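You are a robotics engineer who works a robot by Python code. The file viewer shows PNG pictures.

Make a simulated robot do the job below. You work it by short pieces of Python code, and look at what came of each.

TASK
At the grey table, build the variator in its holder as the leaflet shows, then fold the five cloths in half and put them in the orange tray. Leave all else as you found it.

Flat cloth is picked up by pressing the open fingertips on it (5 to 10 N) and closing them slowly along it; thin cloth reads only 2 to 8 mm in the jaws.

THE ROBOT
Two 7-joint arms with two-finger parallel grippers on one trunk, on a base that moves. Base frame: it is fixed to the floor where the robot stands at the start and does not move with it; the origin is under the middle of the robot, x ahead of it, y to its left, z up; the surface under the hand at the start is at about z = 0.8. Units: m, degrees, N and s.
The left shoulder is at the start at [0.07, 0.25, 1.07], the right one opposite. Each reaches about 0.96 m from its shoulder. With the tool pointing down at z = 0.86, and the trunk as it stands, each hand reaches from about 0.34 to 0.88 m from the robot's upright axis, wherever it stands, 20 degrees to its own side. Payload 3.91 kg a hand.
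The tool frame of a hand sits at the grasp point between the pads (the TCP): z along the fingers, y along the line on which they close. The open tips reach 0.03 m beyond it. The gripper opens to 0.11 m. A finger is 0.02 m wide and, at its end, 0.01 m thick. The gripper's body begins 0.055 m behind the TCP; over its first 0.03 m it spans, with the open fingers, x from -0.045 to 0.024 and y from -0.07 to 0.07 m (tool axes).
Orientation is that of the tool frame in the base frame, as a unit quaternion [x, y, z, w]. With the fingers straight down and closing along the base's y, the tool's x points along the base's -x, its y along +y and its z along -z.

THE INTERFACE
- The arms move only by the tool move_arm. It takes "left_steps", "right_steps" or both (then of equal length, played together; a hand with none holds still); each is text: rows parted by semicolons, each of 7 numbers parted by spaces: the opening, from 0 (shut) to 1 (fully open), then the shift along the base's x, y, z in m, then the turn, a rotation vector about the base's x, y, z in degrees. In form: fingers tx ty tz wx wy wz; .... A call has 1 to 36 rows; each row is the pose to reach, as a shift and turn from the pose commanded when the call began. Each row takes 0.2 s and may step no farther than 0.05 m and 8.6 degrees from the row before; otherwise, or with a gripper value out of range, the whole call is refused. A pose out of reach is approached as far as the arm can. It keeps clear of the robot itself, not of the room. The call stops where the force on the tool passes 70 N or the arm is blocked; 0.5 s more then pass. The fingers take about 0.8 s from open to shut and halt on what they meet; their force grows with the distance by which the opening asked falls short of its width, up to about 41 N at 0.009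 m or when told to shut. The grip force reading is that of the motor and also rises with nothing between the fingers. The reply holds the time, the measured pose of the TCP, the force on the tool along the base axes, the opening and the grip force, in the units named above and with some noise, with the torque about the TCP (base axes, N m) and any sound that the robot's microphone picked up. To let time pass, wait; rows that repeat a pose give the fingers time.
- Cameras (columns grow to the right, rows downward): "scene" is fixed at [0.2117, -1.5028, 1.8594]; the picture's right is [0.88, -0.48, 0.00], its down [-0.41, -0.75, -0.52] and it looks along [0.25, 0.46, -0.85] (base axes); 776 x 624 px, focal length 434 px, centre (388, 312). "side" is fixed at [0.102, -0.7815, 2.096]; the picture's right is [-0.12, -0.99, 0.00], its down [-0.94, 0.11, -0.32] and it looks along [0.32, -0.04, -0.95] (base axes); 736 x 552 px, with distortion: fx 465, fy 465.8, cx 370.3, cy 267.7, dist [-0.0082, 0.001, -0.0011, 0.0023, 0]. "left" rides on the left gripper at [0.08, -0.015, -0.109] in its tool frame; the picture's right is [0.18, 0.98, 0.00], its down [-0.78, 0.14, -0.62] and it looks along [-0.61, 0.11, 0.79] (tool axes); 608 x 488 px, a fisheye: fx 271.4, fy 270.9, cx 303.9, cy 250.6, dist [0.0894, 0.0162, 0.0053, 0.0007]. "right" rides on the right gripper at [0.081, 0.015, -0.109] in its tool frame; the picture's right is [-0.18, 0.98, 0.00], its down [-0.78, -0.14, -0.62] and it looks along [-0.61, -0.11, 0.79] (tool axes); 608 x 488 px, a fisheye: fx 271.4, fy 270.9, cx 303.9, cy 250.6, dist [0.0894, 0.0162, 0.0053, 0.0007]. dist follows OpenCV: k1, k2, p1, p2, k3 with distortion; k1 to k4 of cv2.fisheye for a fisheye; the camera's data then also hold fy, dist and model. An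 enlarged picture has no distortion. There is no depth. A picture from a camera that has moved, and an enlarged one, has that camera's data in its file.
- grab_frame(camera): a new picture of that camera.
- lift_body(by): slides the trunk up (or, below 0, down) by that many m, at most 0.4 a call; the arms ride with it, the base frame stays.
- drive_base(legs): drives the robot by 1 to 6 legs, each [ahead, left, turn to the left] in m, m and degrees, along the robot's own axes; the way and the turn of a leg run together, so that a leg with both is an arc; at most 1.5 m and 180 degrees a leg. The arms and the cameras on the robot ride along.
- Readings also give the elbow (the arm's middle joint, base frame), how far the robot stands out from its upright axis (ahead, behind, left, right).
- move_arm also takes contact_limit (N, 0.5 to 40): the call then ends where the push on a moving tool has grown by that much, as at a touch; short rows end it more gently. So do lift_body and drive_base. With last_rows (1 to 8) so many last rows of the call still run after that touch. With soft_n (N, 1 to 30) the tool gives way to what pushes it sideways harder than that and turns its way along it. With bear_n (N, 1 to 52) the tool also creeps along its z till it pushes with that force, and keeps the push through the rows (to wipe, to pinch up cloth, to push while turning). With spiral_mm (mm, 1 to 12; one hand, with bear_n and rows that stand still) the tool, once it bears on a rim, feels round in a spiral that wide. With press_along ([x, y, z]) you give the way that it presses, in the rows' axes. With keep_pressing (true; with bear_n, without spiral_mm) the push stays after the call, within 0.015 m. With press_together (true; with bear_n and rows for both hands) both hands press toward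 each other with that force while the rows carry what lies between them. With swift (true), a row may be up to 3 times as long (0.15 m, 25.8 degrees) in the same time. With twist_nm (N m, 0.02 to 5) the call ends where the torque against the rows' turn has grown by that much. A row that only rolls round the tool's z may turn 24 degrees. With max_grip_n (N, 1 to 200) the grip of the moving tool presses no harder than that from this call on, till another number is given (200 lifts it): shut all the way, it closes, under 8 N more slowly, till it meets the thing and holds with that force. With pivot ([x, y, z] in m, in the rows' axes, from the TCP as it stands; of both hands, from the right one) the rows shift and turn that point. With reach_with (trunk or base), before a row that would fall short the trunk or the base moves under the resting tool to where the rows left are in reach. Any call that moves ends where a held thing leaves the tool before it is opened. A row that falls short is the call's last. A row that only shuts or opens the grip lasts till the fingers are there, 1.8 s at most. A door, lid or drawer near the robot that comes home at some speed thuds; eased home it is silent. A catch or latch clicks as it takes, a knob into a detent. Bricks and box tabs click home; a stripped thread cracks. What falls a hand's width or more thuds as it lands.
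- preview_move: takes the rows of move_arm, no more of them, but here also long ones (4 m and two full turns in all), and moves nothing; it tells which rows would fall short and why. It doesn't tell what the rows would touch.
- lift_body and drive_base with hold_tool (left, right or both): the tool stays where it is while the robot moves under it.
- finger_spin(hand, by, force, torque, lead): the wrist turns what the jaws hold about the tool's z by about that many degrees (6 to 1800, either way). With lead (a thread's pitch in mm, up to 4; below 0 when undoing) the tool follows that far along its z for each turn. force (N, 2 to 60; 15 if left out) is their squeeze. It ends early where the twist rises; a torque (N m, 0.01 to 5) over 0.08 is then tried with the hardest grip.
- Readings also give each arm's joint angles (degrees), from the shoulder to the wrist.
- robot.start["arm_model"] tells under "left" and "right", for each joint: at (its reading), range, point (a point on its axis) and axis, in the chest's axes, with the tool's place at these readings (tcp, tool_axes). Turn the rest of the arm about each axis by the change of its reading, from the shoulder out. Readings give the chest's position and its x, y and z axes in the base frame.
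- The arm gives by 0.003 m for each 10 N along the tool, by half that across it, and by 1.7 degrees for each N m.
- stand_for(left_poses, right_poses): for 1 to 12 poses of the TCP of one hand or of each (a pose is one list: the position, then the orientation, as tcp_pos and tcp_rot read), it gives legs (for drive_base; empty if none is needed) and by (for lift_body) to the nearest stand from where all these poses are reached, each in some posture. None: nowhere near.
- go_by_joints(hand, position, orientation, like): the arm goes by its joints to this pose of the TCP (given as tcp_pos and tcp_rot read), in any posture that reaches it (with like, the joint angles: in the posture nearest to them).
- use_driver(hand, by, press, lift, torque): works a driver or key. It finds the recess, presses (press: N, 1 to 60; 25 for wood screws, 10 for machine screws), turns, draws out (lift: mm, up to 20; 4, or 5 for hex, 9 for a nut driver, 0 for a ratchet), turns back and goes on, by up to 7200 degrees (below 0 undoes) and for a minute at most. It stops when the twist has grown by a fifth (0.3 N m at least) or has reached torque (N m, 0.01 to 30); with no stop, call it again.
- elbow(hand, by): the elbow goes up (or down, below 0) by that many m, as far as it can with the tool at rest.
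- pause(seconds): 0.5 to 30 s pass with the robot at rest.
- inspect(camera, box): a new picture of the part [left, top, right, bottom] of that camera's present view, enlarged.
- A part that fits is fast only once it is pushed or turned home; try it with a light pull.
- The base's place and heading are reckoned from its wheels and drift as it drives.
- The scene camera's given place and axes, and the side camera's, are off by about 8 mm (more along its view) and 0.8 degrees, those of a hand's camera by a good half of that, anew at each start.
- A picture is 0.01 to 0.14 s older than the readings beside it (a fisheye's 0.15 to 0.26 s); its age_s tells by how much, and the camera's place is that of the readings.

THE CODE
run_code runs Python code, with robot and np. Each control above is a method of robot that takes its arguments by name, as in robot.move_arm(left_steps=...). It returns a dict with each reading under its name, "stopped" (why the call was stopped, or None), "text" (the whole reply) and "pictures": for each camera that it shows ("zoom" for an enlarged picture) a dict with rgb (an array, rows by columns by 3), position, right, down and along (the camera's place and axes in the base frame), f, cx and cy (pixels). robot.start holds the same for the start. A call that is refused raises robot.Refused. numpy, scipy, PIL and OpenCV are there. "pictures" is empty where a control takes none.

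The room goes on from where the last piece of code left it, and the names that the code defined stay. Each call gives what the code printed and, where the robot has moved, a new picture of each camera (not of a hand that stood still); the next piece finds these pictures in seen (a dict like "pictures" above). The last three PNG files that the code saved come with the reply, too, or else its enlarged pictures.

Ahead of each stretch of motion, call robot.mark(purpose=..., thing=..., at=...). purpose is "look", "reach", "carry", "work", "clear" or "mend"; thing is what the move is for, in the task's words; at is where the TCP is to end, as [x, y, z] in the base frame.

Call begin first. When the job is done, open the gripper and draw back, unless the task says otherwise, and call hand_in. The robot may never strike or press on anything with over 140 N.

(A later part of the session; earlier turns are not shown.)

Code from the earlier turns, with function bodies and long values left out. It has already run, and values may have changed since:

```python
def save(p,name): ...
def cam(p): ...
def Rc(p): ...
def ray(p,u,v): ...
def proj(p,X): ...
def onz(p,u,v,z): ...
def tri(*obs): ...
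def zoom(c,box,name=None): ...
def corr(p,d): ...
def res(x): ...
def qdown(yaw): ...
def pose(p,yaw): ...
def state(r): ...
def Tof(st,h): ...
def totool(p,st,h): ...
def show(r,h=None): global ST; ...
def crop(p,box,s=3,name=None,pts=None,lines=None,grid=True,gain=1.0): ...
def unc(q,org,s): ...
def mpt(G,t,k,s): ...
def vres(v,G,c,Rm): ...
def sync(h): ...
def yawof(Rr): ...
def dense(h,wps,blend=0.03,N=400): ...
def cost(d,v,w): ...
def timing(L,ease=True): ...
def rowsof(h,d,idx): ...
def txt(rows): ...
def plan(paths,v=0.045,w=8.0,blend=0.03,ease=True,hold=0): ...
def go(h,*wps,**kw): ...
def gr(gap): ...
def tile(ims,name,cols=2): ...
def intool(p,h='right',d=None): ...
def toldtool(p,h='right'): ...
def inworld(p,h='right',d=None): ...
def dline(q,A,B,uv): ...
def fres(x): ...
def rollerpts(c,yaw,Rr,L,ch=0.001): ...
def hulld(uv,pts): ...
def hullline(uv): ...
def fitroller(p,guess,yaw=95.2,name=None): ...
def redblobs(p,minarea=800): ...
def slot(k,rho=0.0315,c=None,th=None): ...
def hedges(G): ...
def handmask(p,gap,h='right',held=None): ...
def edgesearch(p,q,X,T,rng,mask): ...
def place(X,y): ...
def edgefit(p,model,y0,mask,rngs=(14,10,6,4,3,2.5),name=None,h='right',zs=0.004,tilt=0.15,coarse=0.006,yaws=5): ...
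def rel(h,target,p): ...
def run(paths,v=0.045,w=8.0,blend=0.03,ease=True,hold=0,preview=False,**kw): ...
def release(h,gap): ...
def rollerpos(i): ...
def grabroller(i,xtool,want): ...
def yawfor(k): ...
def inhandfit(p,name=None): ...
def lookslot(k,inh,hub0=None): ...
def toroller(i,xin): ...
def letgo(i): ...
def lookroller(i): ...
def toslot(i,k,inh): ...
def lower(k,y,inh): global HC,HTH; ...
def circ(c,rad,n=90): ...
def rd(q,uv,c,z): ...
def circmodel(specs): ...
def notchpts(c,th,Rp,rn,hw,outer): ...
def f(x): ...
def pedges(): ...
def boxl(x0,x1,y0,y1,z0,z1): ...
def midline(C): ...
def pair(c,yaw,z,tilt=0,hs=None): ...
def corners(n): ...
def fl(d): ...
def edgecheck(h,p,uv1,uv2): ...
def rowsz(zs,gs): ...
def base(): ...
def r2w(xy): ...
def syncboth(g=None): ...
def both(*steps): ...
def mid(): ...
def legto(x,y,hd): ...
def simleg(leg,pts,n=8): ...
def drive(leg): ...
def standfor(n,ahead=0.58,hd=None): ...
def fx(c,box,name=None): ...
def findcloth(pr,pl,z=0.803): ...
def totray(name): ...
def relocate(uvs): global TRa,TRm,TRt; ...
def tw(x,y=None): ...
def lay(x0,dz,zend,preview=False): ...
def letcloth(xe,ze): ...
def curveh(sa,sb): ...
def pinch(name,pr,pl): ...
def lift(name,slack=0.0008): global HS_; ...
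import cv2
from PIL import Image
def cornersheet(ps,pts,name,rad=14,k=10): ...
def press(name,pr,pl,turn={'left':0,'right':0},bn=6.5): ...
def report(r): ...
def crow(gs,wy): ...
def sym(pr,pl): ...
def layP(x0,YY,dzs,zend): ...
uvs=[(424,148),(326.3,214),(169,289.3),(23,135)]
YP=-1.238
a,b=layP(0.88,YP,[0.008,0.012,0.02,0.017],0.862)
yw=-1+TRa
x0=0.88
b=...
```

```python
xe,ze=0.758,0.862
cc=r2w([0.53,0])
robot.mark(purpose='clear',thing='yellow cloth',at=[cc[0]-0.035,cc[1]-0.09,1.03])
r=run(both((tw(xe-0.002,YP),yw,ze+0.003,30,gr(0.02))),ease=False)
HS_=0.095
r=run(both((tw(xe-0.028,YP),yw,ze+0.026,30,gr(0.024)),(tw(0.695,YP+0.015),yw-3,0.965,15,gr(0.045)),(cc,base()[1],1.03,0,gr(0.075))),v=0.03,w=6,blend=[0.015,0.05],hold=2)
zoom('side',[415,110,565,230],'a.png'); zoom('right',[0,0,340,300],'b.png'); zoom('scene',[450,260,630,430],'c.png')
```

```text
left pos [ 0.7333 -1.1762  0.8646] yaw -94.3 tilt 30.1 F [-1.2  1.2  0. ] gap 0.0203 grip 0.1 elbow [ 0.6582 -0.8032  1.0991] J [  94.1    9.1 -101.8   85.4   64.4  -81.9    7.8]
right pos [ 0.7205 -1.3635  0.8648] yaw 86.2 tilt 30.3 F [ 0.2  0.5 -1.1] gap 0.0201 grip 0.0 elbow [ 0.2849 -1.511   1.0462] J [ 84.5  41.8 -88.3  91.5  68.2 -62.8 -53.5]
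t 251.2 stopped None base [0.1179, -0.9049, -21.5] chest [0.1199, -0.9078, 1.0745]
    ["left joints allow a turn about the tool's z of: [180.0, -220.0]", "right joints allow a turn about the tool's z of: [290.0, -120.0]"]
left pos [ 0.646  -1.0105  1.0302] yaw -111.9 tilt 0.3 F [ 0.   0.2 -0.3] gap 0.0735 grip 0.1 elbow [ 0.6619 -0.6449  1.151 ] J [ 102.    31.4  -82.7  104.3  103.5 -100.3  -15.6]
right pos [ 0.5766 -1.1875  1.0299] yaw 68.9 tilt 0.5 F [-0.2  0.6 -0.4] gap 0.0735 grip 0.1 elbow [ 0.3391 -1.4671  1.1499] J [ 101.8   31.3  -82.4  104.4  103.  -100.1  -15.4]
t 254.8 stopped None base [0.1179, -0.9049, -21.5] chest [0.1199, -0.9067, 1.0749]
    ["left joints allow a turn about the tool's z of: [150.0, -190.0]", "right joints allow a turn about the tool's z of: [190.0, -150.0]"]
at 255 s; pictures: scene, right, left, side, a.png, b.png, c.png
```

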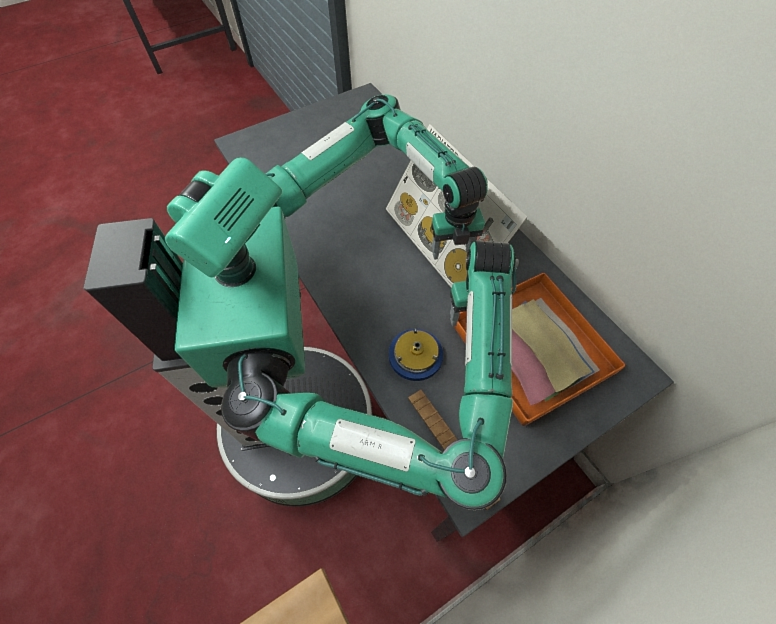

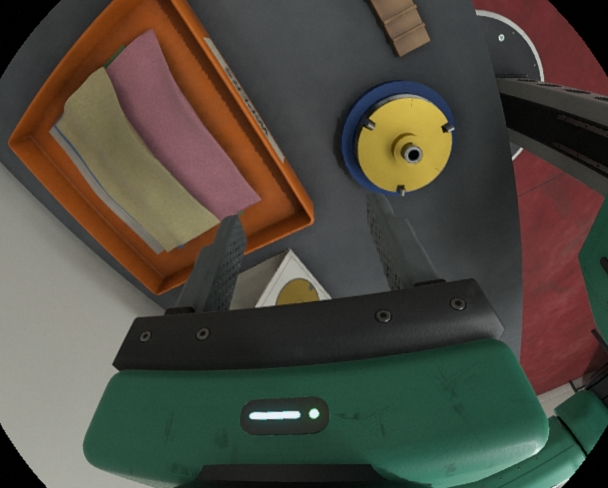

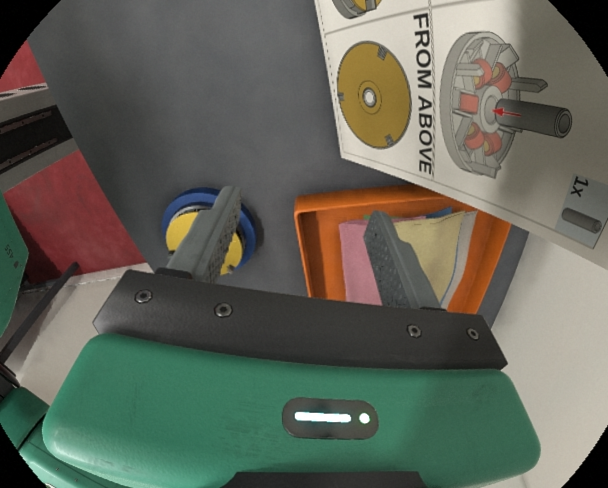

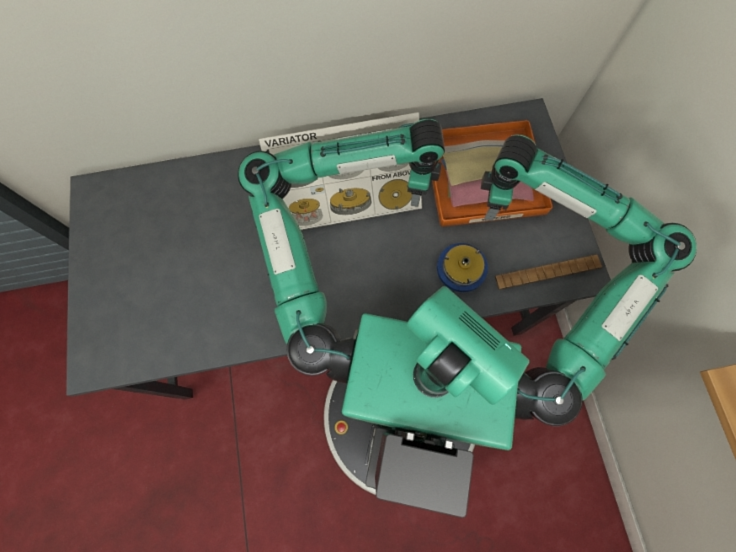

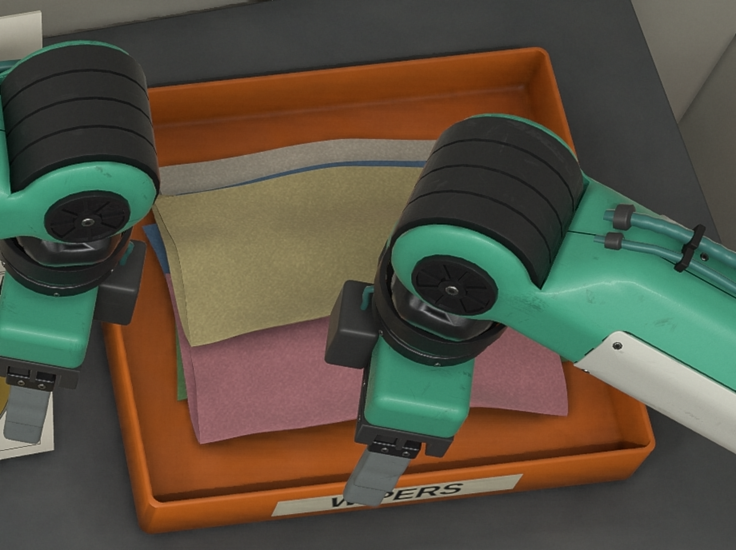

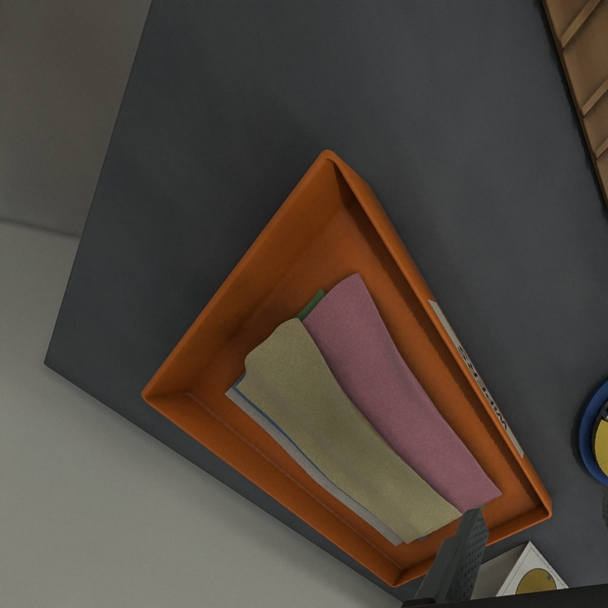

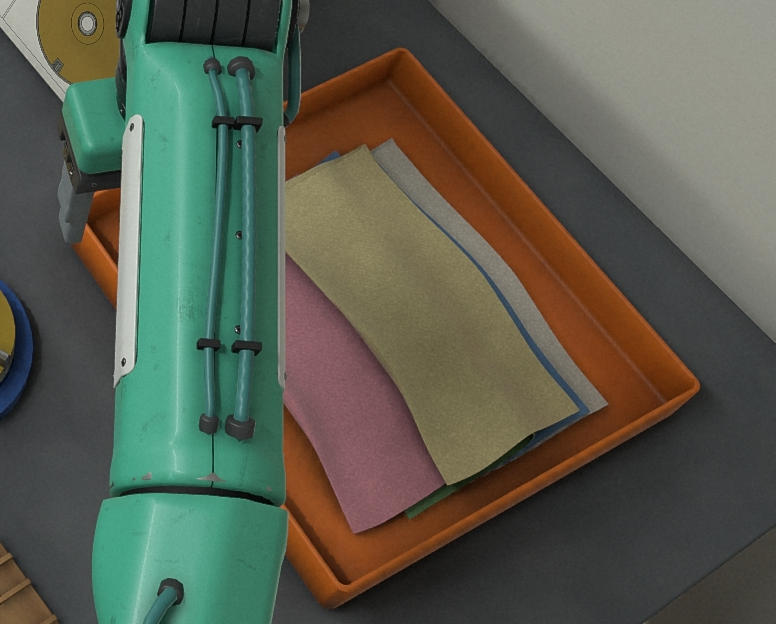

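```python
p1=zoom('right',[330,70,470,210]); p2=zoom('scene',[385,320,455,390]); p3=zoom('scene',[535,350,610,410]); p4=zoom('left',[380,190,500,290])
H=480
rs=lambda im:cv2.resize(im,(int(im.shape[1]*H/im.shape[0]),H))
Image.fromarray(np.hstack([rs(p1['rgb']),rs(p2['rgb'])])).save('a.png')
Image.fromarray(np.hstack([rs(p3['rgb']),rs(p4['rgb'])])).save('b.png')
s0=robot.start['pictures']
Image.fromarray(np.vstack([np.hstack([s0['scene']['rgb'][60:560,190:700],seen['scene']['rgb'][60:560,190:700]]),np.hstack([s0['side']['rgb'][80:340,130:640],seen['side']['rgb'][80:340,130:640]])])).save('c.png')
```

```text
at 255 s; pictures: a.png, b.png, c.png
```

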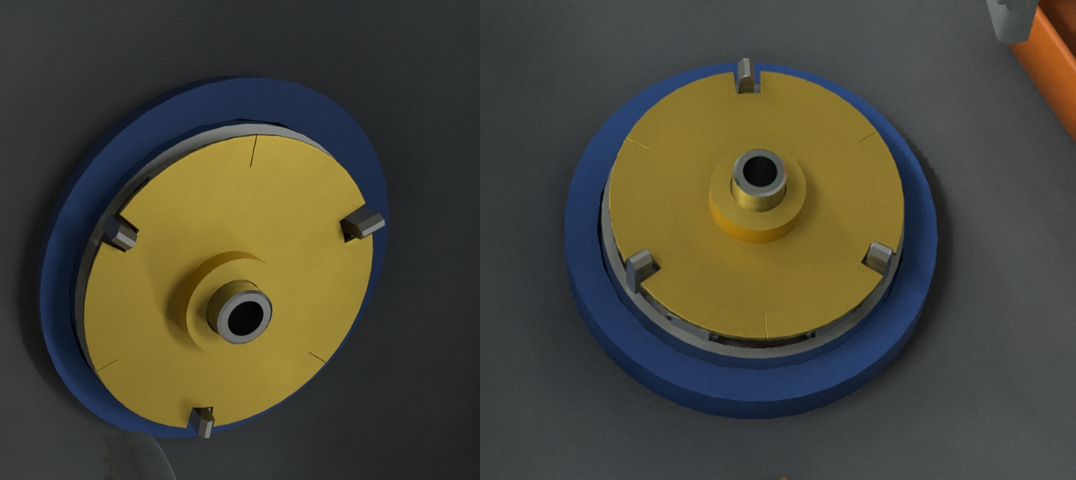

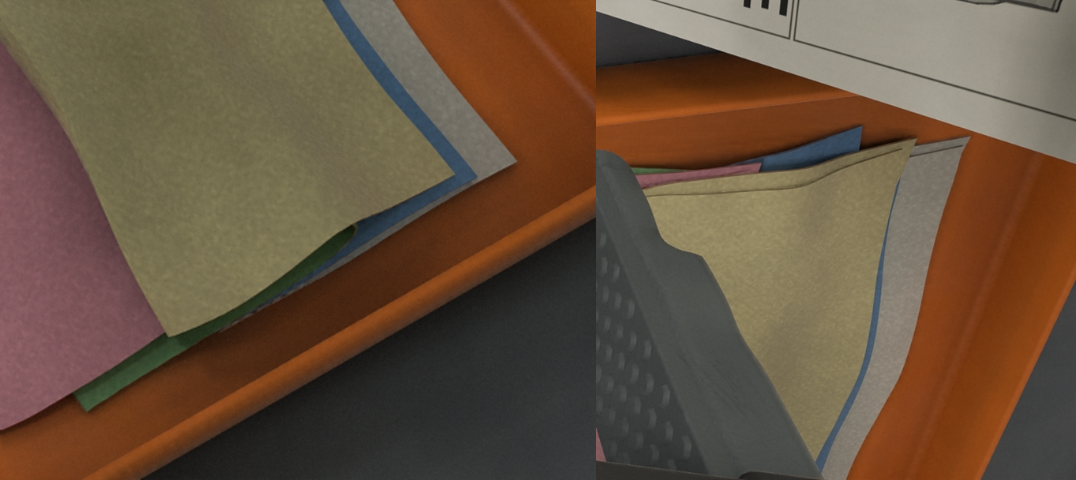

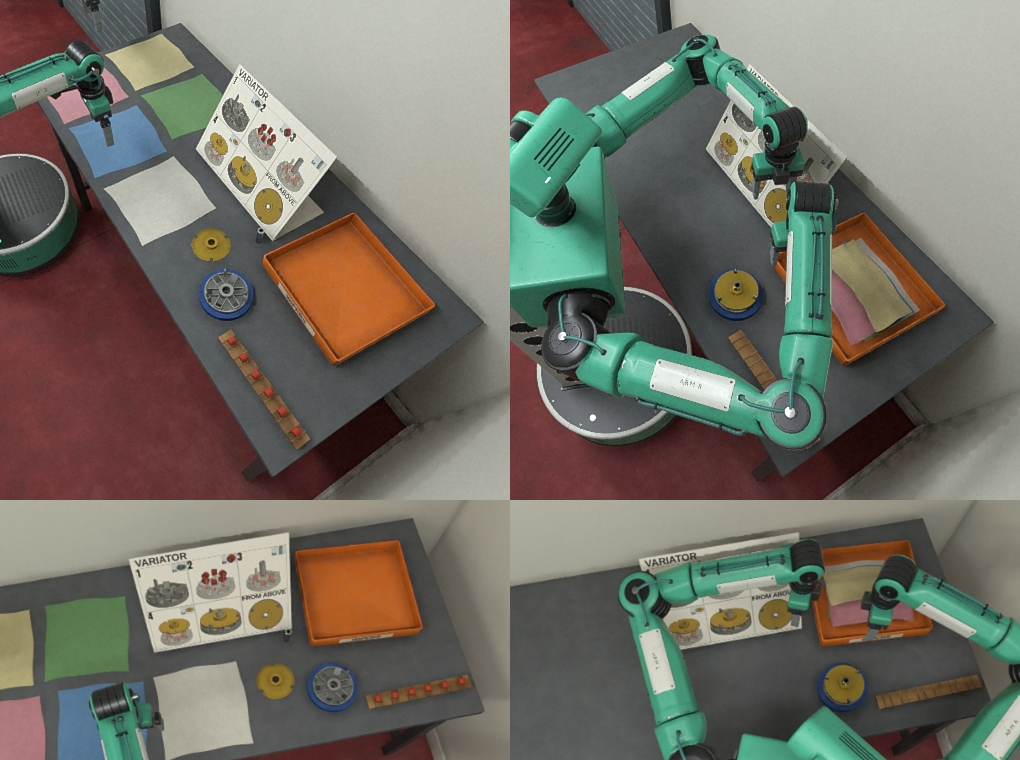

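Request:
hand_in()

```text
Handed in.
```

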